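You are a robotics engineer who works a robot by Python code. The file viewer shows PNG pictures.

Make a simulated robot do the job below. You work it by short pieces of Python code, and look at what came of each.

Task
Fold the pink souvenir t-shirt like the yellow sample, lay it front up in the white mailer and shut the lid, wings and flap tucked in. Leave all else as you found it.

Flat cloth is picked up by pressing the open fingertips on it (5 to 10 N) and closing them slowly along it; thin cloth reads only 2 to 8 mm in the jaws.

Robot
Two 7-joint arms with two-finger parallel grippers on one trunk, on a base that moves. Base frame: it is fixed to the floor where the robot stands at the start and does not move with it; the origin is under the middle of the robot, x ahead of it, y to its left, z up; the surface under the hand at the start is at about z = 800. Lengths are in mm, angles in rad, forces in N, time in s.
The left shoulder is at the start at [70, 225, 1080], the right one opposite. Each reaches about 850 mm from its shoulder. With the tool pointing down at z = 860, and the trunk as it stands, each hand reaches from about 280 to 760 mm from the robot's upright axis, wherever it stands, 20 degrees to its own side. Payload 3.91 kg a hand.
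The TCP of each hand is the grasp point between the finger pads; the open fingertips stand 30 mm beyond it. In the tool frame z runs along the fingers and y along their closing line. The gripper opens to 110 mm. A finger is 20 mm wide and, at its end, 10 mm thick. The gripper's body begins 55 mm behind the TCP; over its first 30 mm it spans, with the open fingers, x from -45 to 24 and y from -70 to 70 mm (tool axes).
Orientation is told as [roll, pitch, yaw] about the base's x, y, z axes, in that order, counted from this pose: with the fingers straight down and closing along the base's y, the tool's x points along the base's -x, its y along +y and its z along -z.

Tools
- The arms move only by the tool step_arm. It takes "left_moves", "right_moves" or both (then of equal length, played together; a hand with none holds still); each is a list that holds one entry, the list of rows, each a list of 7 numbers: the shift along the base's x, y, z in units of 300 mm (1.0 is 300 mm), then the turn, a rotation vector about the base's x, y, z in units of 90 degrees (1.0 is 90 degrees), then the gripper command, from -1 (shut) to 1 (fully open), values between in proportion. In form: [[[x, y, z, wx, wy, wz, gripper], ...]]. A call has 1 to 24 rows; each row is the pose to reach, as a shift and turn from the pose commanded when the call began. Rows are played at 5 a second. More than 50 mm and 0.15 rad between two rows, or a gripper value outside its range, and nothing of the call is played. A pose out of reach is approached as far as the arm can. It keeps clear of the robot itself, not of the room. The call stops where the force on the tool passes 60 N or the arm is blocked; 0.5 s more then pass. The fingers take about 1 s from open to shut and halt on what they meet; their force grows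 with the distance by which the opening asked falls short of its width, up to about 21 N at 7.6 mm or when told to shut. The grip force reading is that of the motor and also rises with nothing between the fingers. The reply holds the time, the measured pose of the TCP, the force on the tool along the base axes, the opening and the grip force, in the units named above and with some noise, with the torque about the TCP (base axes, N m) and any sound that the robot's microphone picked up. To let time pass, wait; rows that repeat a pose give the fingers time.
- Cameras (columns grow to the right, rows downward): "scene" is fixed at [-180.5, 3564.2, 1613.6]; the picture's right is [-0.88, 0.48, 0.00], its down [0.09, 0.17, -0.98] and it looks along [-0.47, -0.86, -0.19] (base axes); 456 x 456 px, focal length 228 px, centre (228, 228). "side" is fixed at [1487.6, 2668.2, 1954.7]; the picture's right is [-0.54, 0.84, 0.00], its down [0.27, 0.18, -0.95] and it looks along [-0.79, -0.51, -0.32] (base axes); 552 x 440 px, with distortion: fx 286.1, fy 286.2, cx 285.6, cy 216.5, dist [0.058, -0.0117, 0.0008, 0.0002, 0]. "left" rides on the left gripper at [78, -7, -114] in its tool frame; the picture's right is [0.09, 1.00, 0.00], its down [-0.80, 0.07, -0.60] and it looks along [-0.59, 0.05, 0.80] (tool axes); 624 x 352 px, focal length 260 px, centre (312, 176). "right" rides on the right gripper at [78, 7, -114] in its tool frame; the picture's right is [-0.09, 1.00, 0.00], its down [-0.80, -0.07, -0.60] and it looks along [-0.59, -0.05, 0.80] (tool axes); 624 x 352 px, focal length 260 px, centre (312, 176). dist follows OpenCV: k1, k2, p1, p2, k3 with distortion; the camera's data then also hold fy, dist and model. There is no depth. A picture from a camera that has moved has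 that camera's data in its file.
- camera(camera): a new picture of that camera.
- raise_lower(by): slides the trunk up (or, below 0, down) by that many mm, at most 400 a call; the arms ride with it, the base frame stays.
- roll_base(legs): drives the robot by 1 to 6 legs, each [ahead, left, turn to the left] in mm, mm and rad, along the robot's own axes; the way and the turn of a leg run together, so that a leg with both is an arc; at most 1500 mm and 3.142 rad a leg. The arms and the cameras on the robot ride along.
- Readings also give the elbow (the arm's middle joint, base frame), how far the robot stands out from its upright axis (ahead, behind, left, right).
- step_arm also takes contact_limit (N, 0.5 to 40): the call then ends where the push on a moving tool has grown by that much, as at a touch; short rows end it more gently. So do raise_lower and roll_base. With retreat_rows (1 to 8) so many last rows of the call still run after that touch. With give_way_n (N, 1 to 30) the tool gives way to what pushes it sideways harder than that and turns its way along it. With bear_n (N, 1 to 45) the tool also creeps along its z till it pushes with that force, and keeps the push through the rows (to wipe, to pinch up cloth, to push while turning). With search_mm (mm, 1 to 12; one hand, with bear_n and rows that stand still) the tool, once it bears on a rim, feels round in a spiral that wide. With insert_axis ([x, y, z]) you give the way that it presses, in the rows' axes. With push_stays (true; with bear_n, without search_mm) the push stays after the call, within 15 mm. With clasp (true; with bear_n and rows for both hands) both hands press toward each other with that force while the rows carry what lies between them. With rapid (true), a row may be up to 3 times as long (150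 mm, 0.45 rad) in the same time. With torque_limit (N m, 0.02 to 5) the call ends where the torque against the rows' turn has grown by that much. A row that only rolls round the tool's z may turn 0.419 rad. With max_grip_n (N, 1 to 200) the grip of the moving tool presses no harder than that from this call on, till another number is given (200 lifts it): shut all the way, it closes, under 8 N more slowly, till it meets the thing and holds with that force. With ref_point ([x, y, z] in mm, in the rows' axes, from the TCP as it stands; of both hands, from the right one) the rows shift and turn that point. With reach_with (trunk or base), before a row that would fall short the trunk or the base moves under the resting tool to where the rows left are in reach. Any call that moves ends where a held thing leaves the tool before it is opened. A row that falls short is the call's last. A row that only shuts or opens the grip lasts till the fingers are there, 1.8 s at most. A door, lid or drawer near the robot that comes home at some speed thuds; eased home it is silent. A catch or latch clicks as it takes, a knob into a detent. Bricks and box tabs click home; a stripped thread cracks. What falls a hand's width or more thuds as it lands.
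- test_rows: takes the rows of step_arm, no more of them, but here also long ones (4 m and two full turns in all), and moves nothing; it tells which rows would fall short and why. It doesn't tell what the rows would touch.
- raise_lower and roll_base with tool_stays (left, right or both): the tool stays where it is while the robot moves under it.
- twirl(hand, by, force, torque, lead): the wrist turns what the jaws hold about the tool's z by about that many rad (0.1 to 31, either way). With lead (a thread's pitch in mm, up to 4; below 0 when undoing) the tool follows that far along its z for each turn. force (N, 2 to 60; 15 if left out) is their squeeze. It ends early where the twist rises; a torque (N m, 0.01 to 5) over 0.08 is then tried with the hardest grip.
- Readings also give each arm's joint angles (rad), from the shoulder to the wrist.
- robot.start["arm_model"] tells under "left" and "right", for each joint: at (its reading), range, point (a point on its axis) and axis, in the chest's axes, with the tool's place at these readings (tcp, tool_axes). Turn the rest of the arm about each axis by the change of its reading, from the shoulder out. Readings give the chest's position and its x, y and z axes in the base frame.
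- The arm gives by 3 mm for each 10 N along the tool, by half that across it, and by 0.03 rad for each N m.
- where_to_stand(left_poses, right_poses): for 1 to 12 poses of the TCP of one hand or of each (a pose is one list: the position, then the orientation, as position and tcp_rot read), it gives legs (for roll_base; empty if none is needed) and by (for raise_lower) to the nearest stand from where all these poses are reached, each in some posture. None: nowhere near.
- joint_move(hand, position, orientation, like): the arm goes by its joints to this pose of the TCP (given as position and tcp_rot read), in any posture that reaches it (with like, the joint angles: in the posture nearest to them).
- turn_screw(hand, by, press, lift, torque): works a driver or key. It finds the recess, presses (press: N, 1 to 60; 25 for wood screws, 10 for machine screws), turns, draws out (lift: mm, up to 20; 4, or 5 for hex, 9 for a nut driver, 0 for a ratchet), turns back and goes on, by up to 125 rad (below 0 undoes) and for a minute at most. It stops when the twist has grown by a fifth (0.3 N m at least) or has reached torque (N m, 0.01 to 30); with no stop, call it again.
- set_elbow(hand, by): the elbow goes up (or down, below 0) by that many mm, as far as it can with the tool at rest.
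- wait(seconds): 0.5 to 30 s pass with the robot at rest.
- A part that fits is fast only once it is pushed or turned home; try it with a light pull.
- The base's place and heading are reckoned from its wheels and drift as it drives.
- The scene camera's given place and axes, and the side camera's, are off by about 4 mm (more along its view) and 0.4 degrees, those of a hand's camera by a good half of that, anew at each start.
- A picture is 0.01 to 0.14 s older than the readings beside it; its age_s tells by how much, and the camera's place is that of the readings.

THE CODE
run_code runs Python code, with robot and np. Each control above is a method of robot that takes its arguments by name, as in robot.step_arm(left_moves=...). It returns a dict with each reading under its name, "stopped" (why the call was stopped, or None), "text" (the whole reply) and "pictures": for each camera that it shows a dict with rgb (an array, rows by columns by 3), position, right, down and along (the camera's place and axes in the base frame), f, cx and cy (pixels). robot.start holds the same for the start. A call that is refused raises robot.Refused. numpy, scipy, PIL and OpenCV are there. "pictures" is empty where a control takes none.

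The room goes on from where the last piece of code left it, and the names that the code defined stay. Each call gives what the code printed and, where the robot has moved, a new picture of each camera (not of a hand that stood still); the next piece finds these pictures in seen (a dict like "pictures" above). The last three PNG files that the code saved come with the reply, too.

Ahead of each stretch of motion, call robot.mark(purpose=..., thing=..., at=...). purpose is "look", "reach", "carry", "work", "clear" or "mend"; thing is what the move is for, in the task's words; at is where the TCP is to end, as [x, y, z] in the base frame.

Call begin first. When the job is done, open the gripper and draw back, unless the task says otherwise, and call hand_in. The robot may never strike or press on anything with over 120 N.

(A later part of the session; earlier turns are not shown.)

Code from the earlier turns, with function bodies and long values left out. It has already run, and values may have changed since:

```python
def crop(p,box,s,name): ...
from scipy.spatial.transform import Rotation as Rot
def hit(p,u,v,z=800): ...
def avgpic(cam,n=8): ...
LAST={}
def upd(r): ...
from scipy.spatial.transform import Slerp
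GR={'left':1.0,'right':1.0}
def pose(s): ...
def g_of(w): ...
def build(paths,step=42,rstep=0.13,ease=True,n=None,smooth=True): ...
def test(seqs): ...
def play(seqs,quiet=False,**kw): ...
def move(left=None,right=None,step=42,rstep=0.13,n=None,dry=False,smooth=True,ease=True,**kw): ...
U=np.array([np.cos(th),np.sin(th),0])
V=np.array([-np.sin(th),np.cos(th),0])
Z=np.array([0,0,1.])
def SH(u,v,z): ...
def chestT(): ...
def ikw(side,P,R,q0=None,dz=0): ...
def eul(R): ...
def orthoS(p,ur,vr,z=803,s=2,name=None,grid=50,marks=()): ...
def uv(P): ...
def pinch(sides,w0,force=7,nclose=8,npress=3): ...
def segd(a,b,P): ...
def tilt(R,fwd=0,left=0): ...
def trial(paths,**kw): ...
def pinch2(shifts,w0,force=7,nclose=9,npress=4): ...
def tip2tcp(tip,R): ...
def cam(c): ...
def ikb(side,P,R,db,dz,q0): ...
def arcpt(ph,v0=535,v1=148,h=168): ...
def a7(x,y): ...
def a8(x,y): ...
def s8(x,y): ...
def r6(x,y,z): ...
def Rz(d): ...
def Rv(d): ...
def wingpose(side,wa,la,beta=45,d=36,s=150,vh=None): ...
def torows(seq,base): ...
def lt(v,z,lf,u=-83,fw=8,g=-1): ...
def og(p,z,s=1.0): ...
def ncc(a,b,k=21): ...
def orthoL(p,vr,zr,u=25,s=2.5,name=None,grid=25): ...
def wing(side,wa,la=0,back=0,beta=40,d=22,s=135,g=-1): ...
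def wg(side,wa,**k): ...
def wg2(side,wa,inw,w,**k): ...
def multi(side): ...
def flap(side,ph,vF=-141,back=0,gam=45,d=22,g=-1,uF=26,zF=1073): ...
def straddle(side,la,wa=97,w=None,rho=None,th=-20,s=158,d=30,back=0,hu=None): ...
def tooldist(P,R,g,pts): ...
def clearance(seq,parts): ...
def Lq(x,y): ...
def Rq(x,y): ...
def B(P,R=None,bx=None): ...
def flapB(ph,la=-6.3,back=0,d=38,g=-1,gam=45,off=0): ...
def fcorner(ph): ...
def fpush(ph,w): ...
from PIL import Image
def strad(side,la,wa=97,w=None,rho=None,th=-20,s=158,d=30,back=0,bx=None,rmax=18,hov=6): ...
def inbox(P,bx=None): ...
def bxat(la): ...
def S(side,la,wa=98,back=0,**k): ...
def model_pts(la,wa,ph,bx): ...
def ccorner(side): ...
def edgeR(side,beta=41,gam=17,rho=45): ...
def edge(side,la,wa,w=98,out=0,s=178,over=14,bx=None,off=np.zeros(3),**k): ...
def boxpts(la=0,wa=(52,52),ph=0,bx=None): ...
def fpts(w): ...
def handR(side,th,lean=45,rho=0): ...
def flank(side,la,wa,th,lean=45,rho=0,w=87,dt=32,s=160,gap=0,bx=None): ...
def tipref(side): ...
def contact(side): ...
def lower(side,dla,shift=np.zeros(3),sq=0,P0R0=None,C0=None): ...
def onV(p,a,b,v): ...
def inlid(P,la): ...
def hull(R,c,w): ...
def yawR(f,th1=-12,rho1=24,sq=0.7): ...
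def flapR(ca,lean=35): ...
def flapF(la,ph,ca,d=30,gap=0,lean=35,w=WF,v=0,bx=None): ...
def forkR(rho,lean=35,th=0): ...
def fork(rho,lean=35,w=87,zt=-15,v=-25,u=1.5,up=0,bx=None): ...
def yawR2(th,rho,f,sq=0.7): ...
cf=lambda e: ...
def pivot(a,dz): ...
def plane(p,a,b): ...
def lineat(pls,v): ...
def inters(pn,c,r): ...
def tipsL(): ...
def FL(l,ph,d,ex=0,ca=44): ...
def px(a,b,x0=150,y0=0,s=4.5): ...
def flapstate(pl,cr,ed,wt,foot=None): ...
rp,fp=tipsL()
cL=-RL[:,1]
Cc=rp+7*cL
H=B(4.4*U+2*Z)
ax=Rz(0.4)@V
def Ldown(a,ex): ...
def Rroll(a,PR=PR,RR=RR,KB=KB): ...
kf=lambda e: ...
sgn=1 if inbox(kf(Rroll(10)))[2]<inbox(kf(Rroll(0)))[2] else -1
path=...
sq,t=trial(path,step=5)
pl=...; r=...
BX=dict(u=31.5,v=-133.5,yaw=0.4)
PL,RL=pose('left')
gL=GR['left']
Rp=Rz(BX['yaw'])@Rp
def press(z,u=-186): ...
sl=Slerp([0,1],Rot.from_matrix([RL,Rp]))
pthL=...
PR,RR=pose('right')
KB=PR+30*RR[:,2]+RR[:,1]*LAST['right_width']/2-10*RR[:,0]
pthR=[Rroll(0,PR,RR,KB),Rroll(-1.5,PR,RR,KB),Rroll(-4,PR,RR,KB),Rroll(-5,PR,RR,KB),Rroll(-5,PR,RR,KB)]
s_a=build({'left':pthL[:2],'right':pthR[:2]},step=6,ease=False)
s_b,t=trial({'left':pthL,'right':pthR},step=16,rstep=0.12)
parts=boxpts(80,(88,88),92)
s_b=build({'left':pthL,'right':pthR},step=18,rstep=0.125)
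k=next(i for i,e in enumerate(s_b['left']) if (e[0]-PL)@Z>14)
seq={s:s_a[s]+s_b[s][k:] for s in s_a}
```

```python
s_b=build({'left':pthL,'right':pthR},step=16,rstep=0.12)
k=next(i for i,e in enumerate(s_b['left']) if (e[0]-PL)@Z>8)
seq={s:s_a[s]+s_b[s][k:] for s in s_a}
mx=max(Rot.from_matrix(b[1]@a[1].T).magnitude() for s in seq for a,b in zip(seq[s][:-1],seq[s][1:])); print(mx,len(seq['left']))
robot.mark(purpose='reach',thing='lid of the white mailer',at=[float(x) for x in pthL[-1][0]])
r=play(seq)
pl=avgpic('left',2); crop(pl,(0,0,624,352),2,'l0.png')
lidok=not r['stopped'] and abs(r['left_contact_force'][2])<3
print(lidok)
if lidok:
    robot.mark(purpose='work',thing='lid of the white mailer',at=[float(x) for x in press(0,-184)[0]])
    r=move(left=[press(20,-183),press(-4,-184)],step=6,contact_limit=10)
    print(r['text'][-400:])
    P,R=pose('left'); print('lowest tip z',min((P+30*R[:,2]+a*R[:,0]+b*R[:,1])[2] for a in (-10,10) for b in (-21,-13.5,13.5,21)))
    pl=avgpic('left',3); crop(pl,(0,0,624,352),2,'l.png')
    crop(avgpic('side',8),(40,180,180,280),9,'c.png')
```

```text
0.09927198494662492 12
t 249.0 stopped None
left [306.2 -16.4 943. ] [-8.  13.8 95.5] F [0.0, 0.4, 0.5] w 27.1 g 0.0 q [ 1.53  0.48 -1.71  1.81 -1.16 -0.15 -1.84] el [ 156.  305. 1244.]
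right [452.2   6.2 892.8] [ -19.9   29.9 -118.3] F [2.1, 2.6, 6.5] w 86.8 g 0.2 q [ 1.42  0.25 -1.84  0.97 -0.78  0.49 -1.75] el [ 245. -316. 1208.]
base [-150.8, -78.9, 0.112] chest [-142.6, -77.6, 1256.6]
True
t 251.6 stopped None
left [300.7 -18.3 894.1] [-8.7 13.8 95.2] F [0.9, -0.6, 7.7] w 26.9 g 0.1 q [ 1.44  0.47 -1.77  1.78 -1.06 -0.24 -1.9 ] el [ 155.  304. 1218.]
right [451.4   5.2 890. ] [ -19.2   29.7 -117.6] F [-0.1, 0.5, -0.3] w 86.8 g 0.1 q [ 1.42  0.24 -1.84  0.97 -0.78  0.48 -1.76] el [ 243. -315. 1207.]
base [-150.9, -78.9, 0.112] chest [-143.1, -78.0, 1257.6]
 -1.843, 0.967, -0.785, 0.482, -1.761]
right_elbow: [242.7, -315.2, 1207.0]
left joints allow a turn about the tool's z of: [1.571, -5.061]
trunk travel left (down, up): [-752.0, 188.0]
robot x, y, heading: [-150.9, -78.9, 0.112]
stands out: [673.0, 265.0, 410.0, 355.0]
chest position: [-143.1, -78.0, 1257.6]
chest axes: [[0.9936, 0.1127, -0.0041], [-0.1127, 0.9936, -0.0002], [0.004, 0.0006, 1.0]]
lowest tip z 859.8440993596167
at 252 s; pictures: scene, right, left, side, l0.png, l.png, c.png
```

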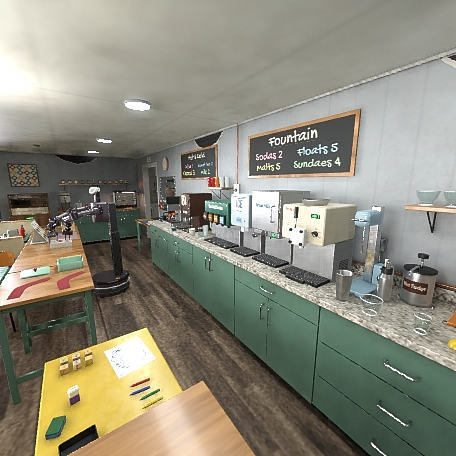

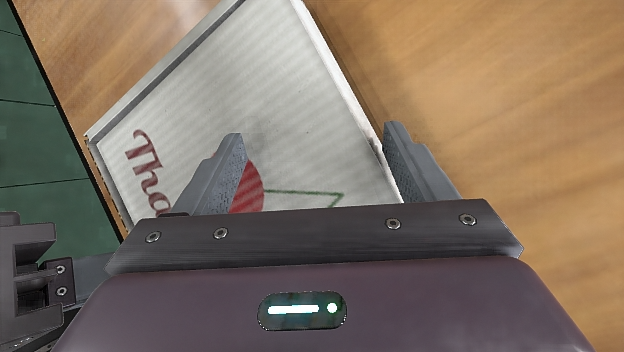

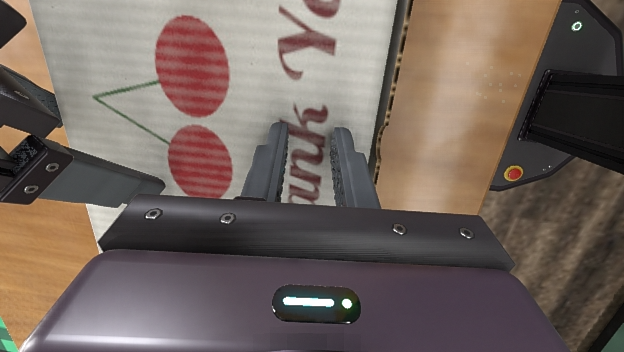

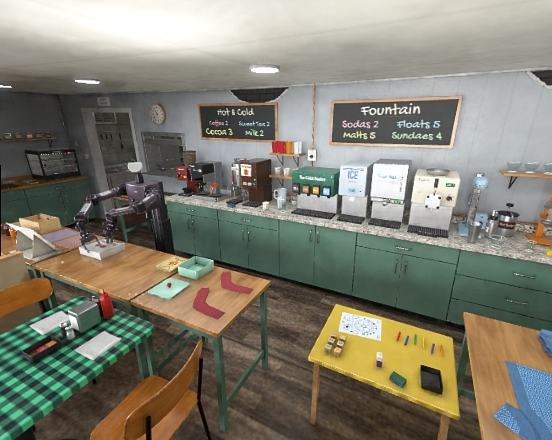

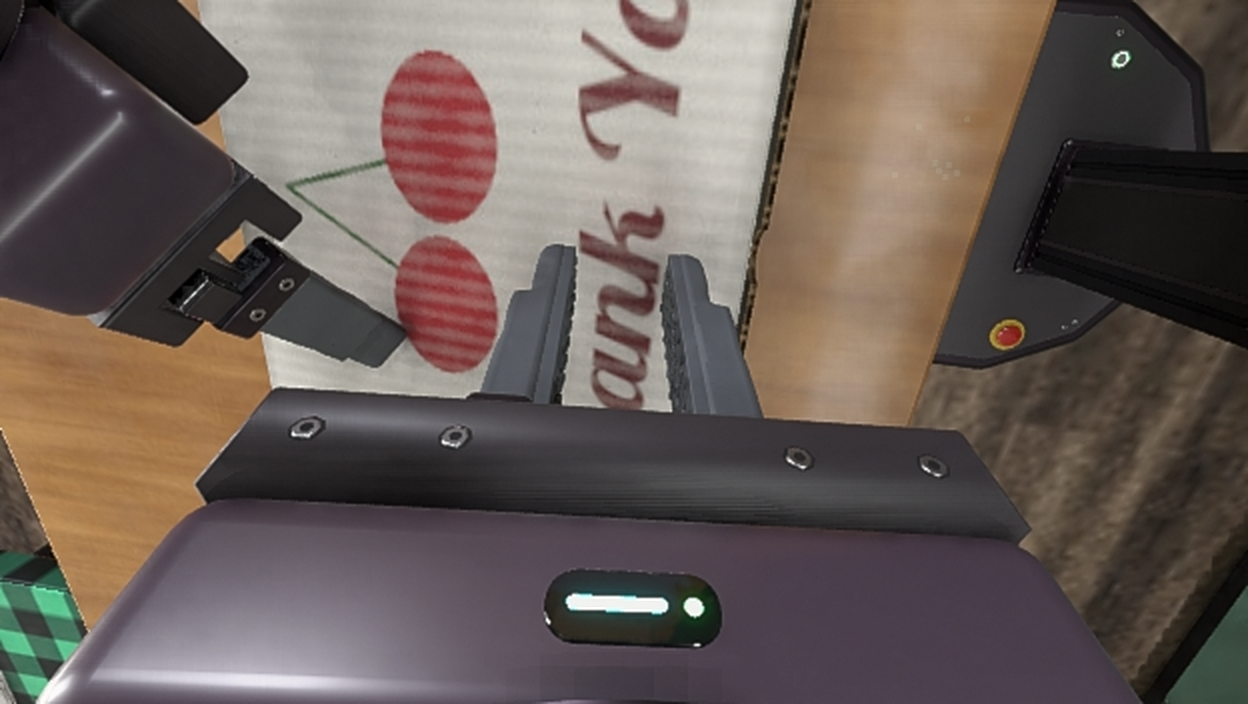

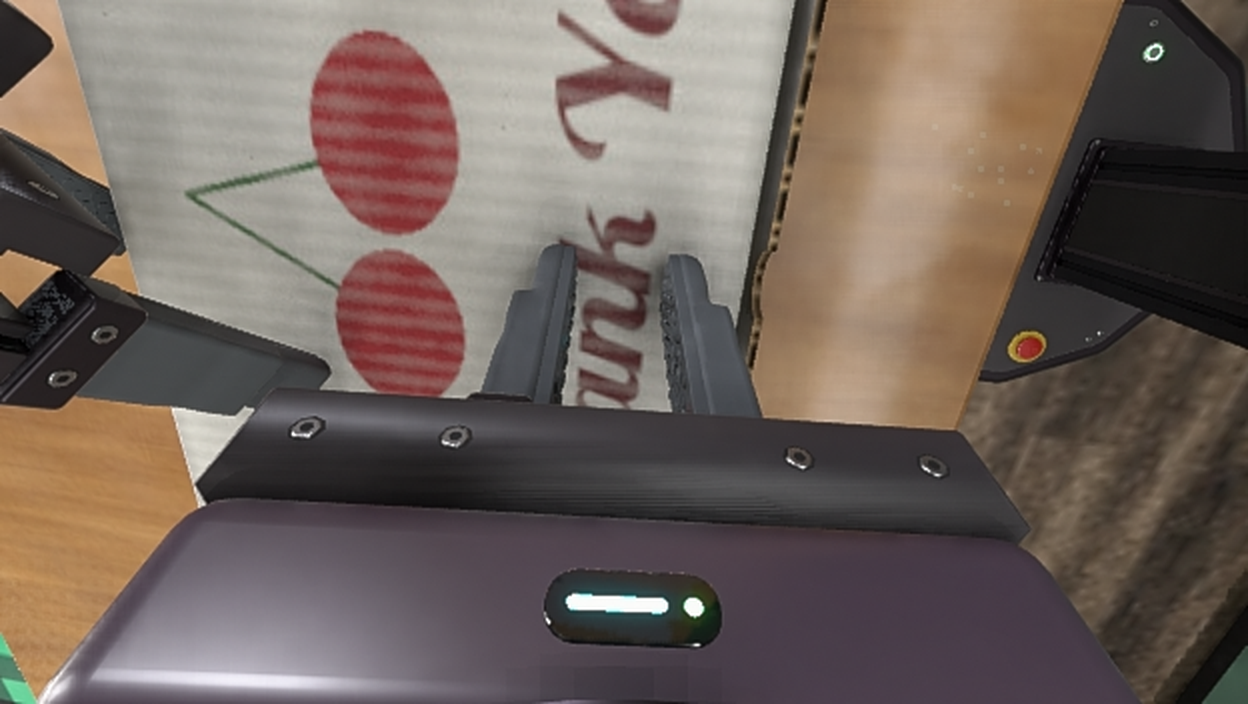

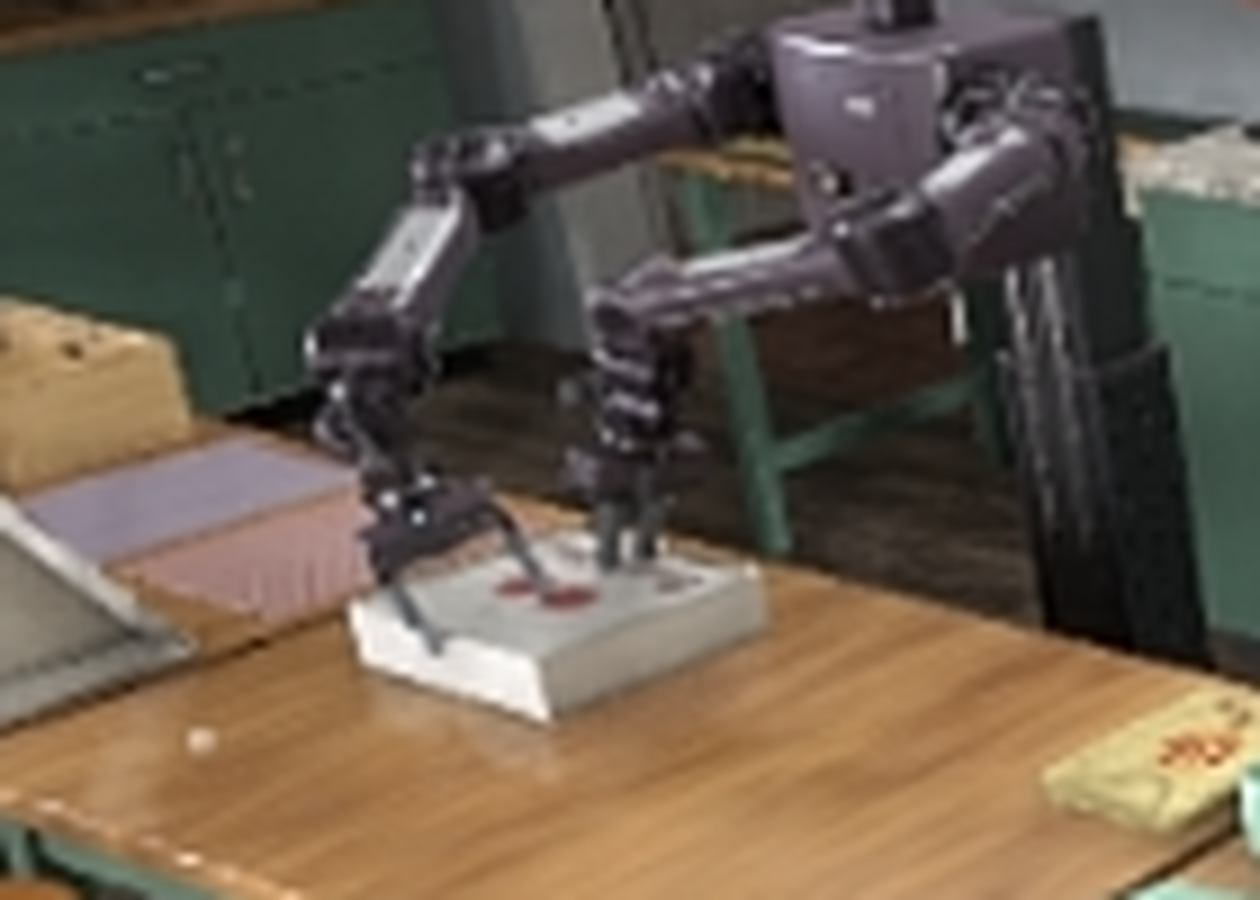

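```python
PL,RL=pose('left')
pr0=avgpic('right',4)
robot.mark(purpose='clear',thing='lid of the white mailer',at=[float(x) for x in PL+24*Z])
r=move(left=[(PL+24*Z,RL,GR['left'])],step=8)
pr1=avgpic('right',4); pl=avgpic('left',3)
crop(pr0,(60,0,320,240),4,'r0.png'); crop(pr1,(60,0,320,240),4,'r1.png'); crop(pl,(0,0,624,352),2,'l.png')
```

```text
t 252.8 stopped None
left [300.2 -17.6 915.4] [-8.7 13.7 95.3] F [0.5, -0.1, 0.8] w 26.8 g 0.0 q [ 1.48  0.48 -1.74  1.81 -1.11 -0.22 -1.87] el [ 154.  304. 1227.]
right [451.8   4.1 888.3] [ -19.1   29.6 -117.7] F [0.4, 0.3, -0.4] w 86.8 g 0.0 q [ 1.42  0.24 -1.84  0.97 -0.78  0.48 -1.76] el [ 243. -315. 1207.]
base [-150.8, -79.0, 0.112] chest [-142.1, -78.0, 1256.6]
at 253 s; pictures: scene, left, side, r0.png, r1.png, l.png
```

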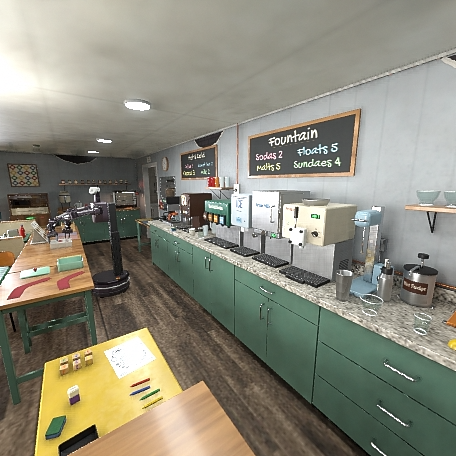

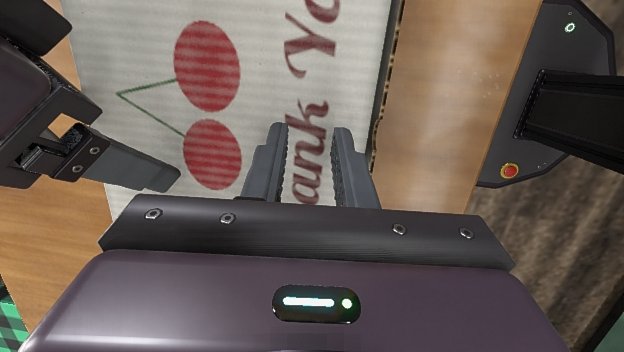

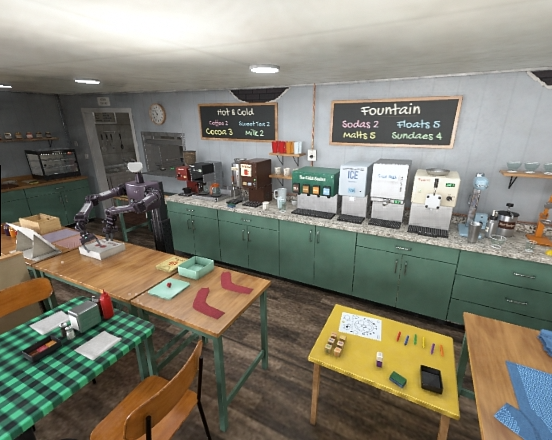

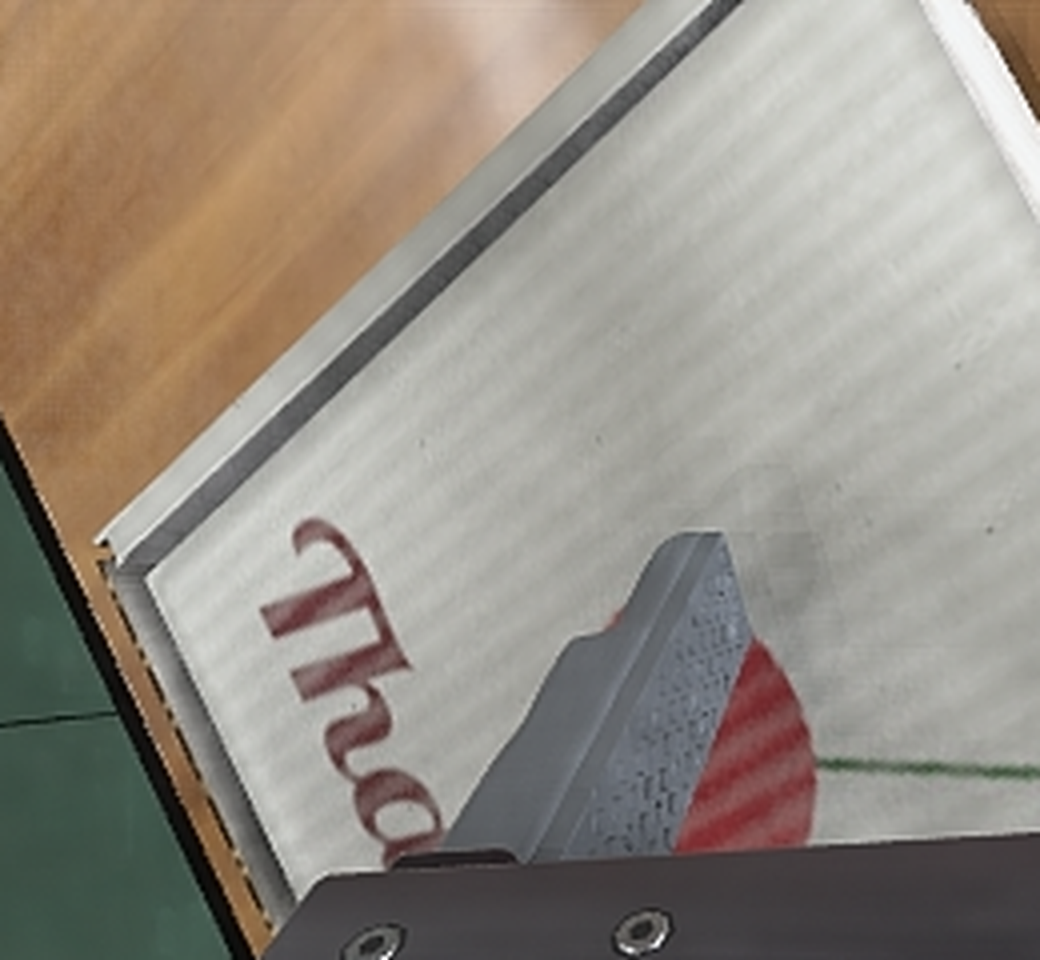

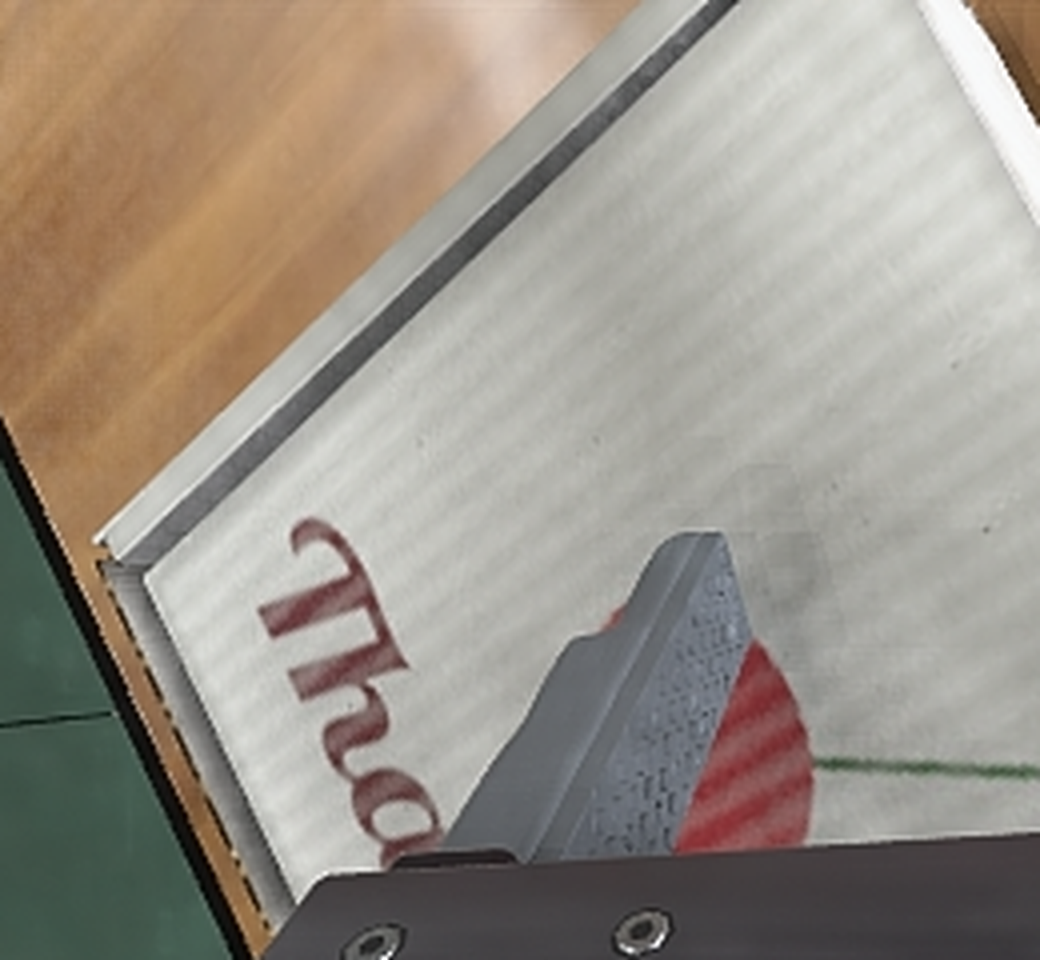

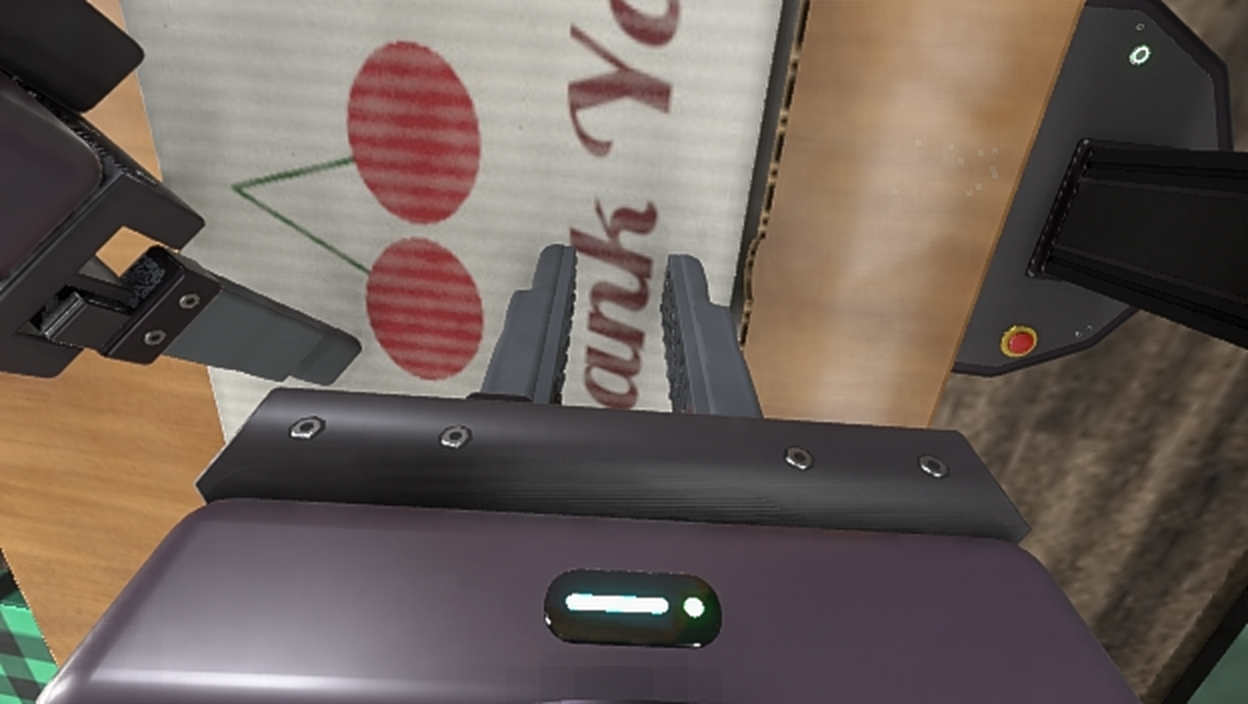

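```python
PL,RL=pose('left'); PR,RR=pose('right')
RRend=handR('right',8,28,0)[0]; slr=Slerp([0,1],Rot.from_matrix([RR,RRend]))
path={'left':[(PL+22*Z+6*V,RL,g_of(50)),(PL+75*Z+50*V+5*U,RL,g_of(100)),(PL+130*Z+130*V+20*U,RL,1.0)],
      'right':[(PR+12*U+14*Z-6*V,RR,g_of(92)),(PR+5*U+85*Z-60*V,slr(0.4).as_matrix(),g_of(105)),(PR-75*U+165*Z-150*V,RRend,1.0)]}
sq,t=trial(path,step=38); print(len(sq['left']),t)
parts=boxpts(90,(88,88),90)
print([clearance(sq[s],parts) for s in sq])
if 'short' not in t:
    robot.mark(purpose='clear',thing='white mailer',at=[float(x) for x in path['right'][-1][0]])
    r=play(sq)
    pr0=avgpic('right',3)
    r=upd(robot.wait(seconds=4))
    pr=avgpic('right',4); pl=avgpic('left',4)
    crop(pr,(0,0,624,352),2,'r.png'); crop(pl,(0,0,624,352),2,'l.png')
    crop(avgpic('side',8),(10,170,280,350),4.6,'c.png')
    print('change over 4 s',np.abs(pr0['rgb'].astype(float)-pr['rgb']).mean())
```

```text
9 every row is in reach
[{'lid': 'f27@0 b101@0', 'flap': 'f28@0 b101@0', 'wingL': 'f117@3 b122@0', 'wingR': 'f128@0 b176@0', 'walls': 'f27@0 b100@0'}, {'lid': 'f6@0 b34@0', 'flap': 'f131@0 b125@0', 'wingL': 'f82@0 b154@0', 'wingR': 'f95@0 b58@0', 'walls': 'f86@0 b61@0'}]
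t 255.1 stopped None
left [ 306.3  114.3 1044.4] [-8.1 13.7 95.3] F [-0.5, -1.0, 0.3] w 109.8 g 0.1 q [ 1.81  0.87 -1.71  1.98 -1.27  0.13 -2.01] el [  73.  389. 1301.]
right [ 394.2 -154.5 1054.5] [  0.2  28.1 -91. ] F [0.2, 0.2, -0.5] w 109.5 g 0.1 q [ 1.87  0.84 -1.87  1.71 -1.02  0.43 -2.03] el [ 176. -484. 1318.]
base [-150.9, -78.9, 0.112] chest [-142.7, -79.6, 1257.0]
change over 4 s 4.674424533799534
at 259 s; pictures: scene, right, left, side, r.png, l.png, c.png
```

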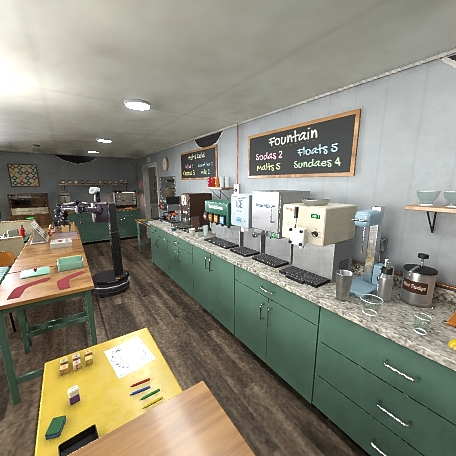

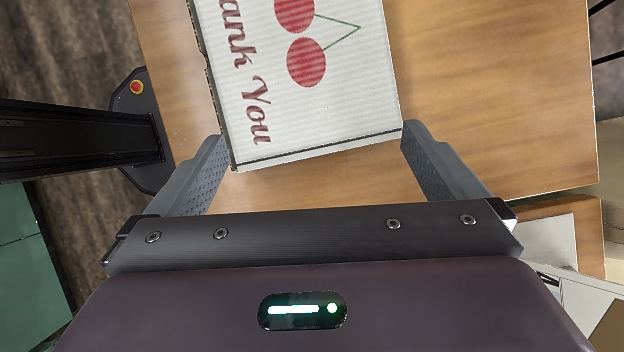

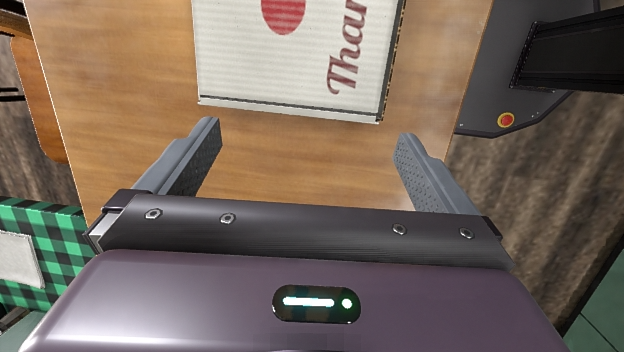

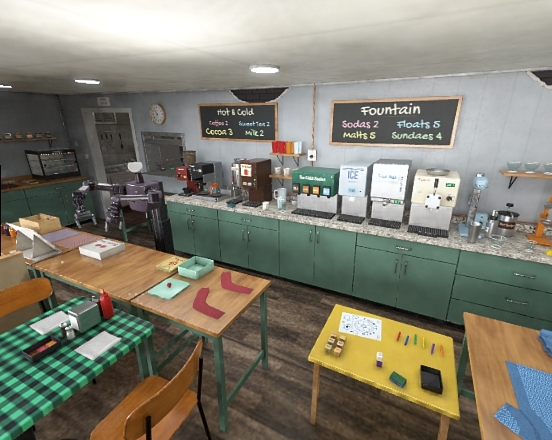

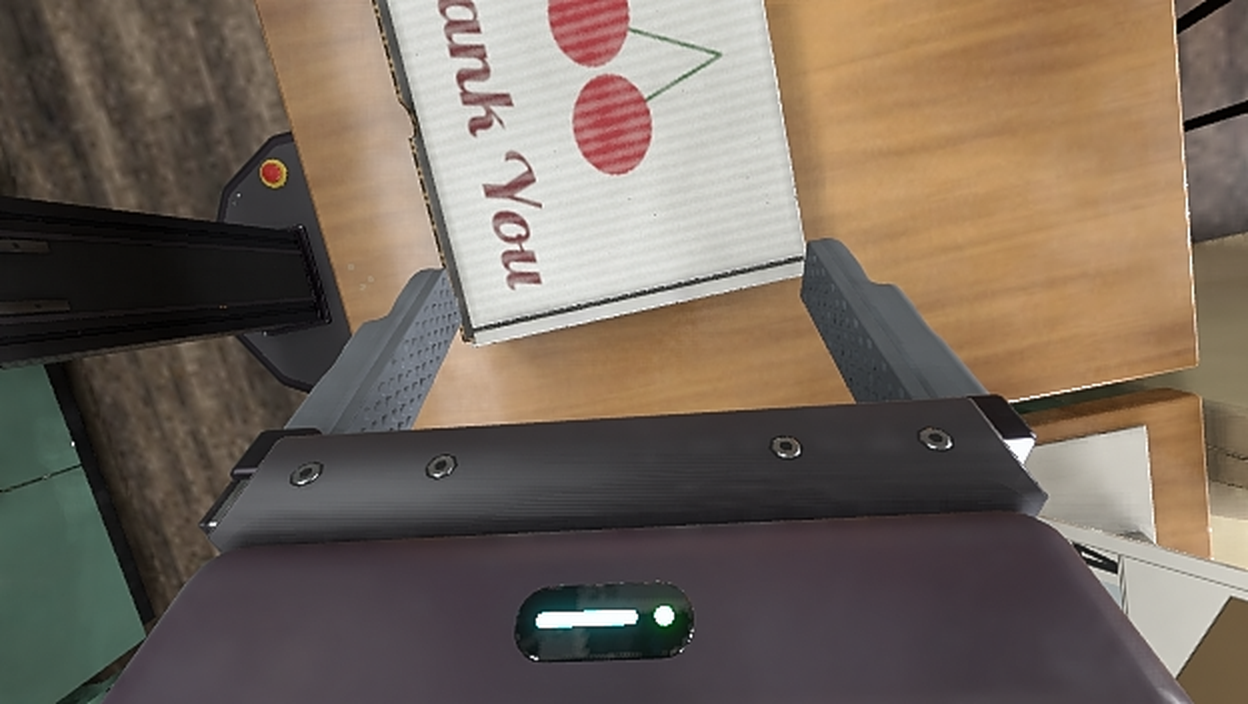

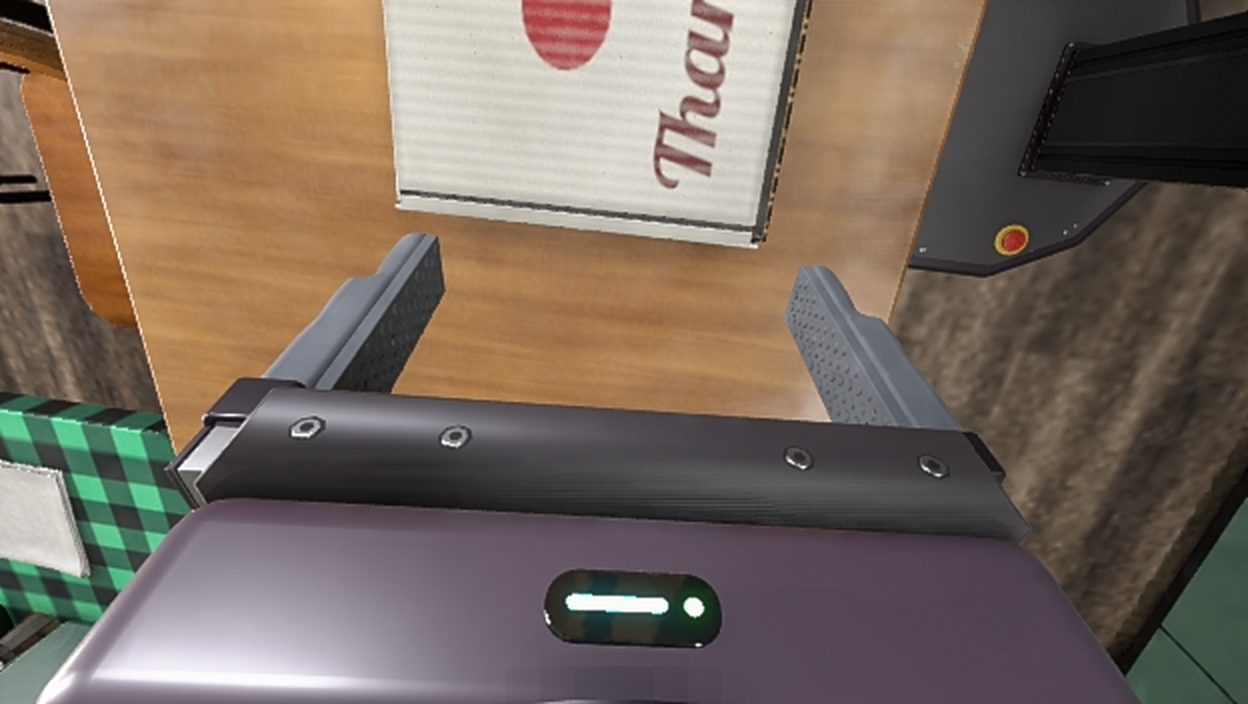

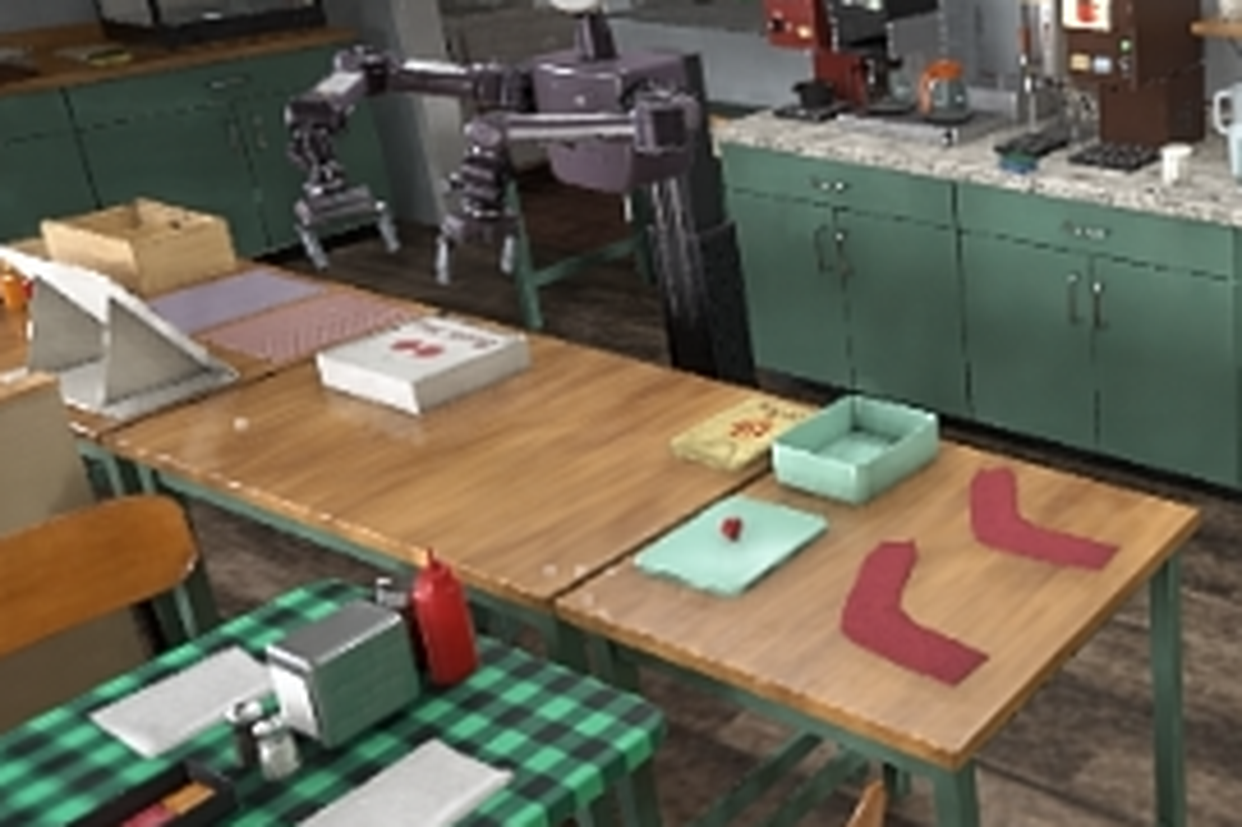

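```python
c=[uv(hit(pr,472/2,345/2,864)),uv(hit(pr,803/2,275/2,864)),uv(hit(pl,398/2,208/2,864)),uv(hit(pl,757/2,247/2,864))]
print(c,'centre',np.mean(c,0))
s0=robot.start['pictures']['side']; s1=avgpic('side',6)
box=(0,170,300,360)
a=Image.fromarray(s0['rgb']).crop(box).resize((1050,665),Image.LANCZOS); b=Image.fromarray(s1['rgb']).crop(box).resize((1050,665),Image.LANCZOS)
I=Image.new('RGB',(1050,1330)); I.paste(a,(0,0)); I.paste(b,(0,665)); I.save('cmp.png')
```

```text
[array([-188.8, -282.9,  864. ]), array([  23.6, -283.6,  864. ]), array([ 25.4,   8.4, 864. ]), array([-192.5,    6.5,  864. ])] centre [ -83.075 -137.9    864.   ]
at 259 s; pictures: cmp.png
```

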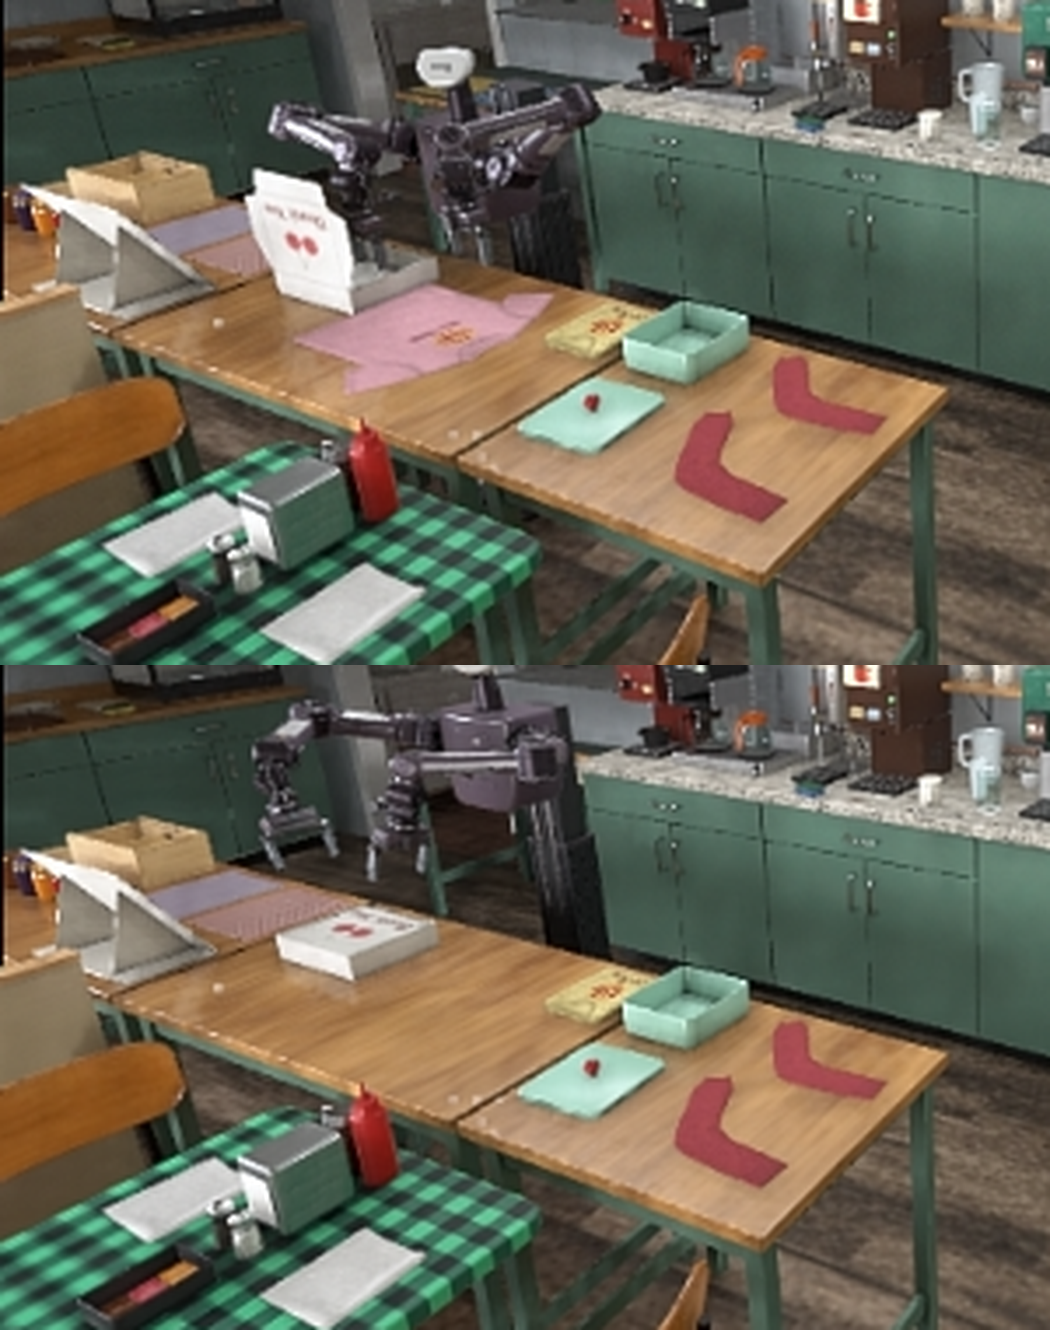

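Request:
hand_in()

```text
Handed in.
```

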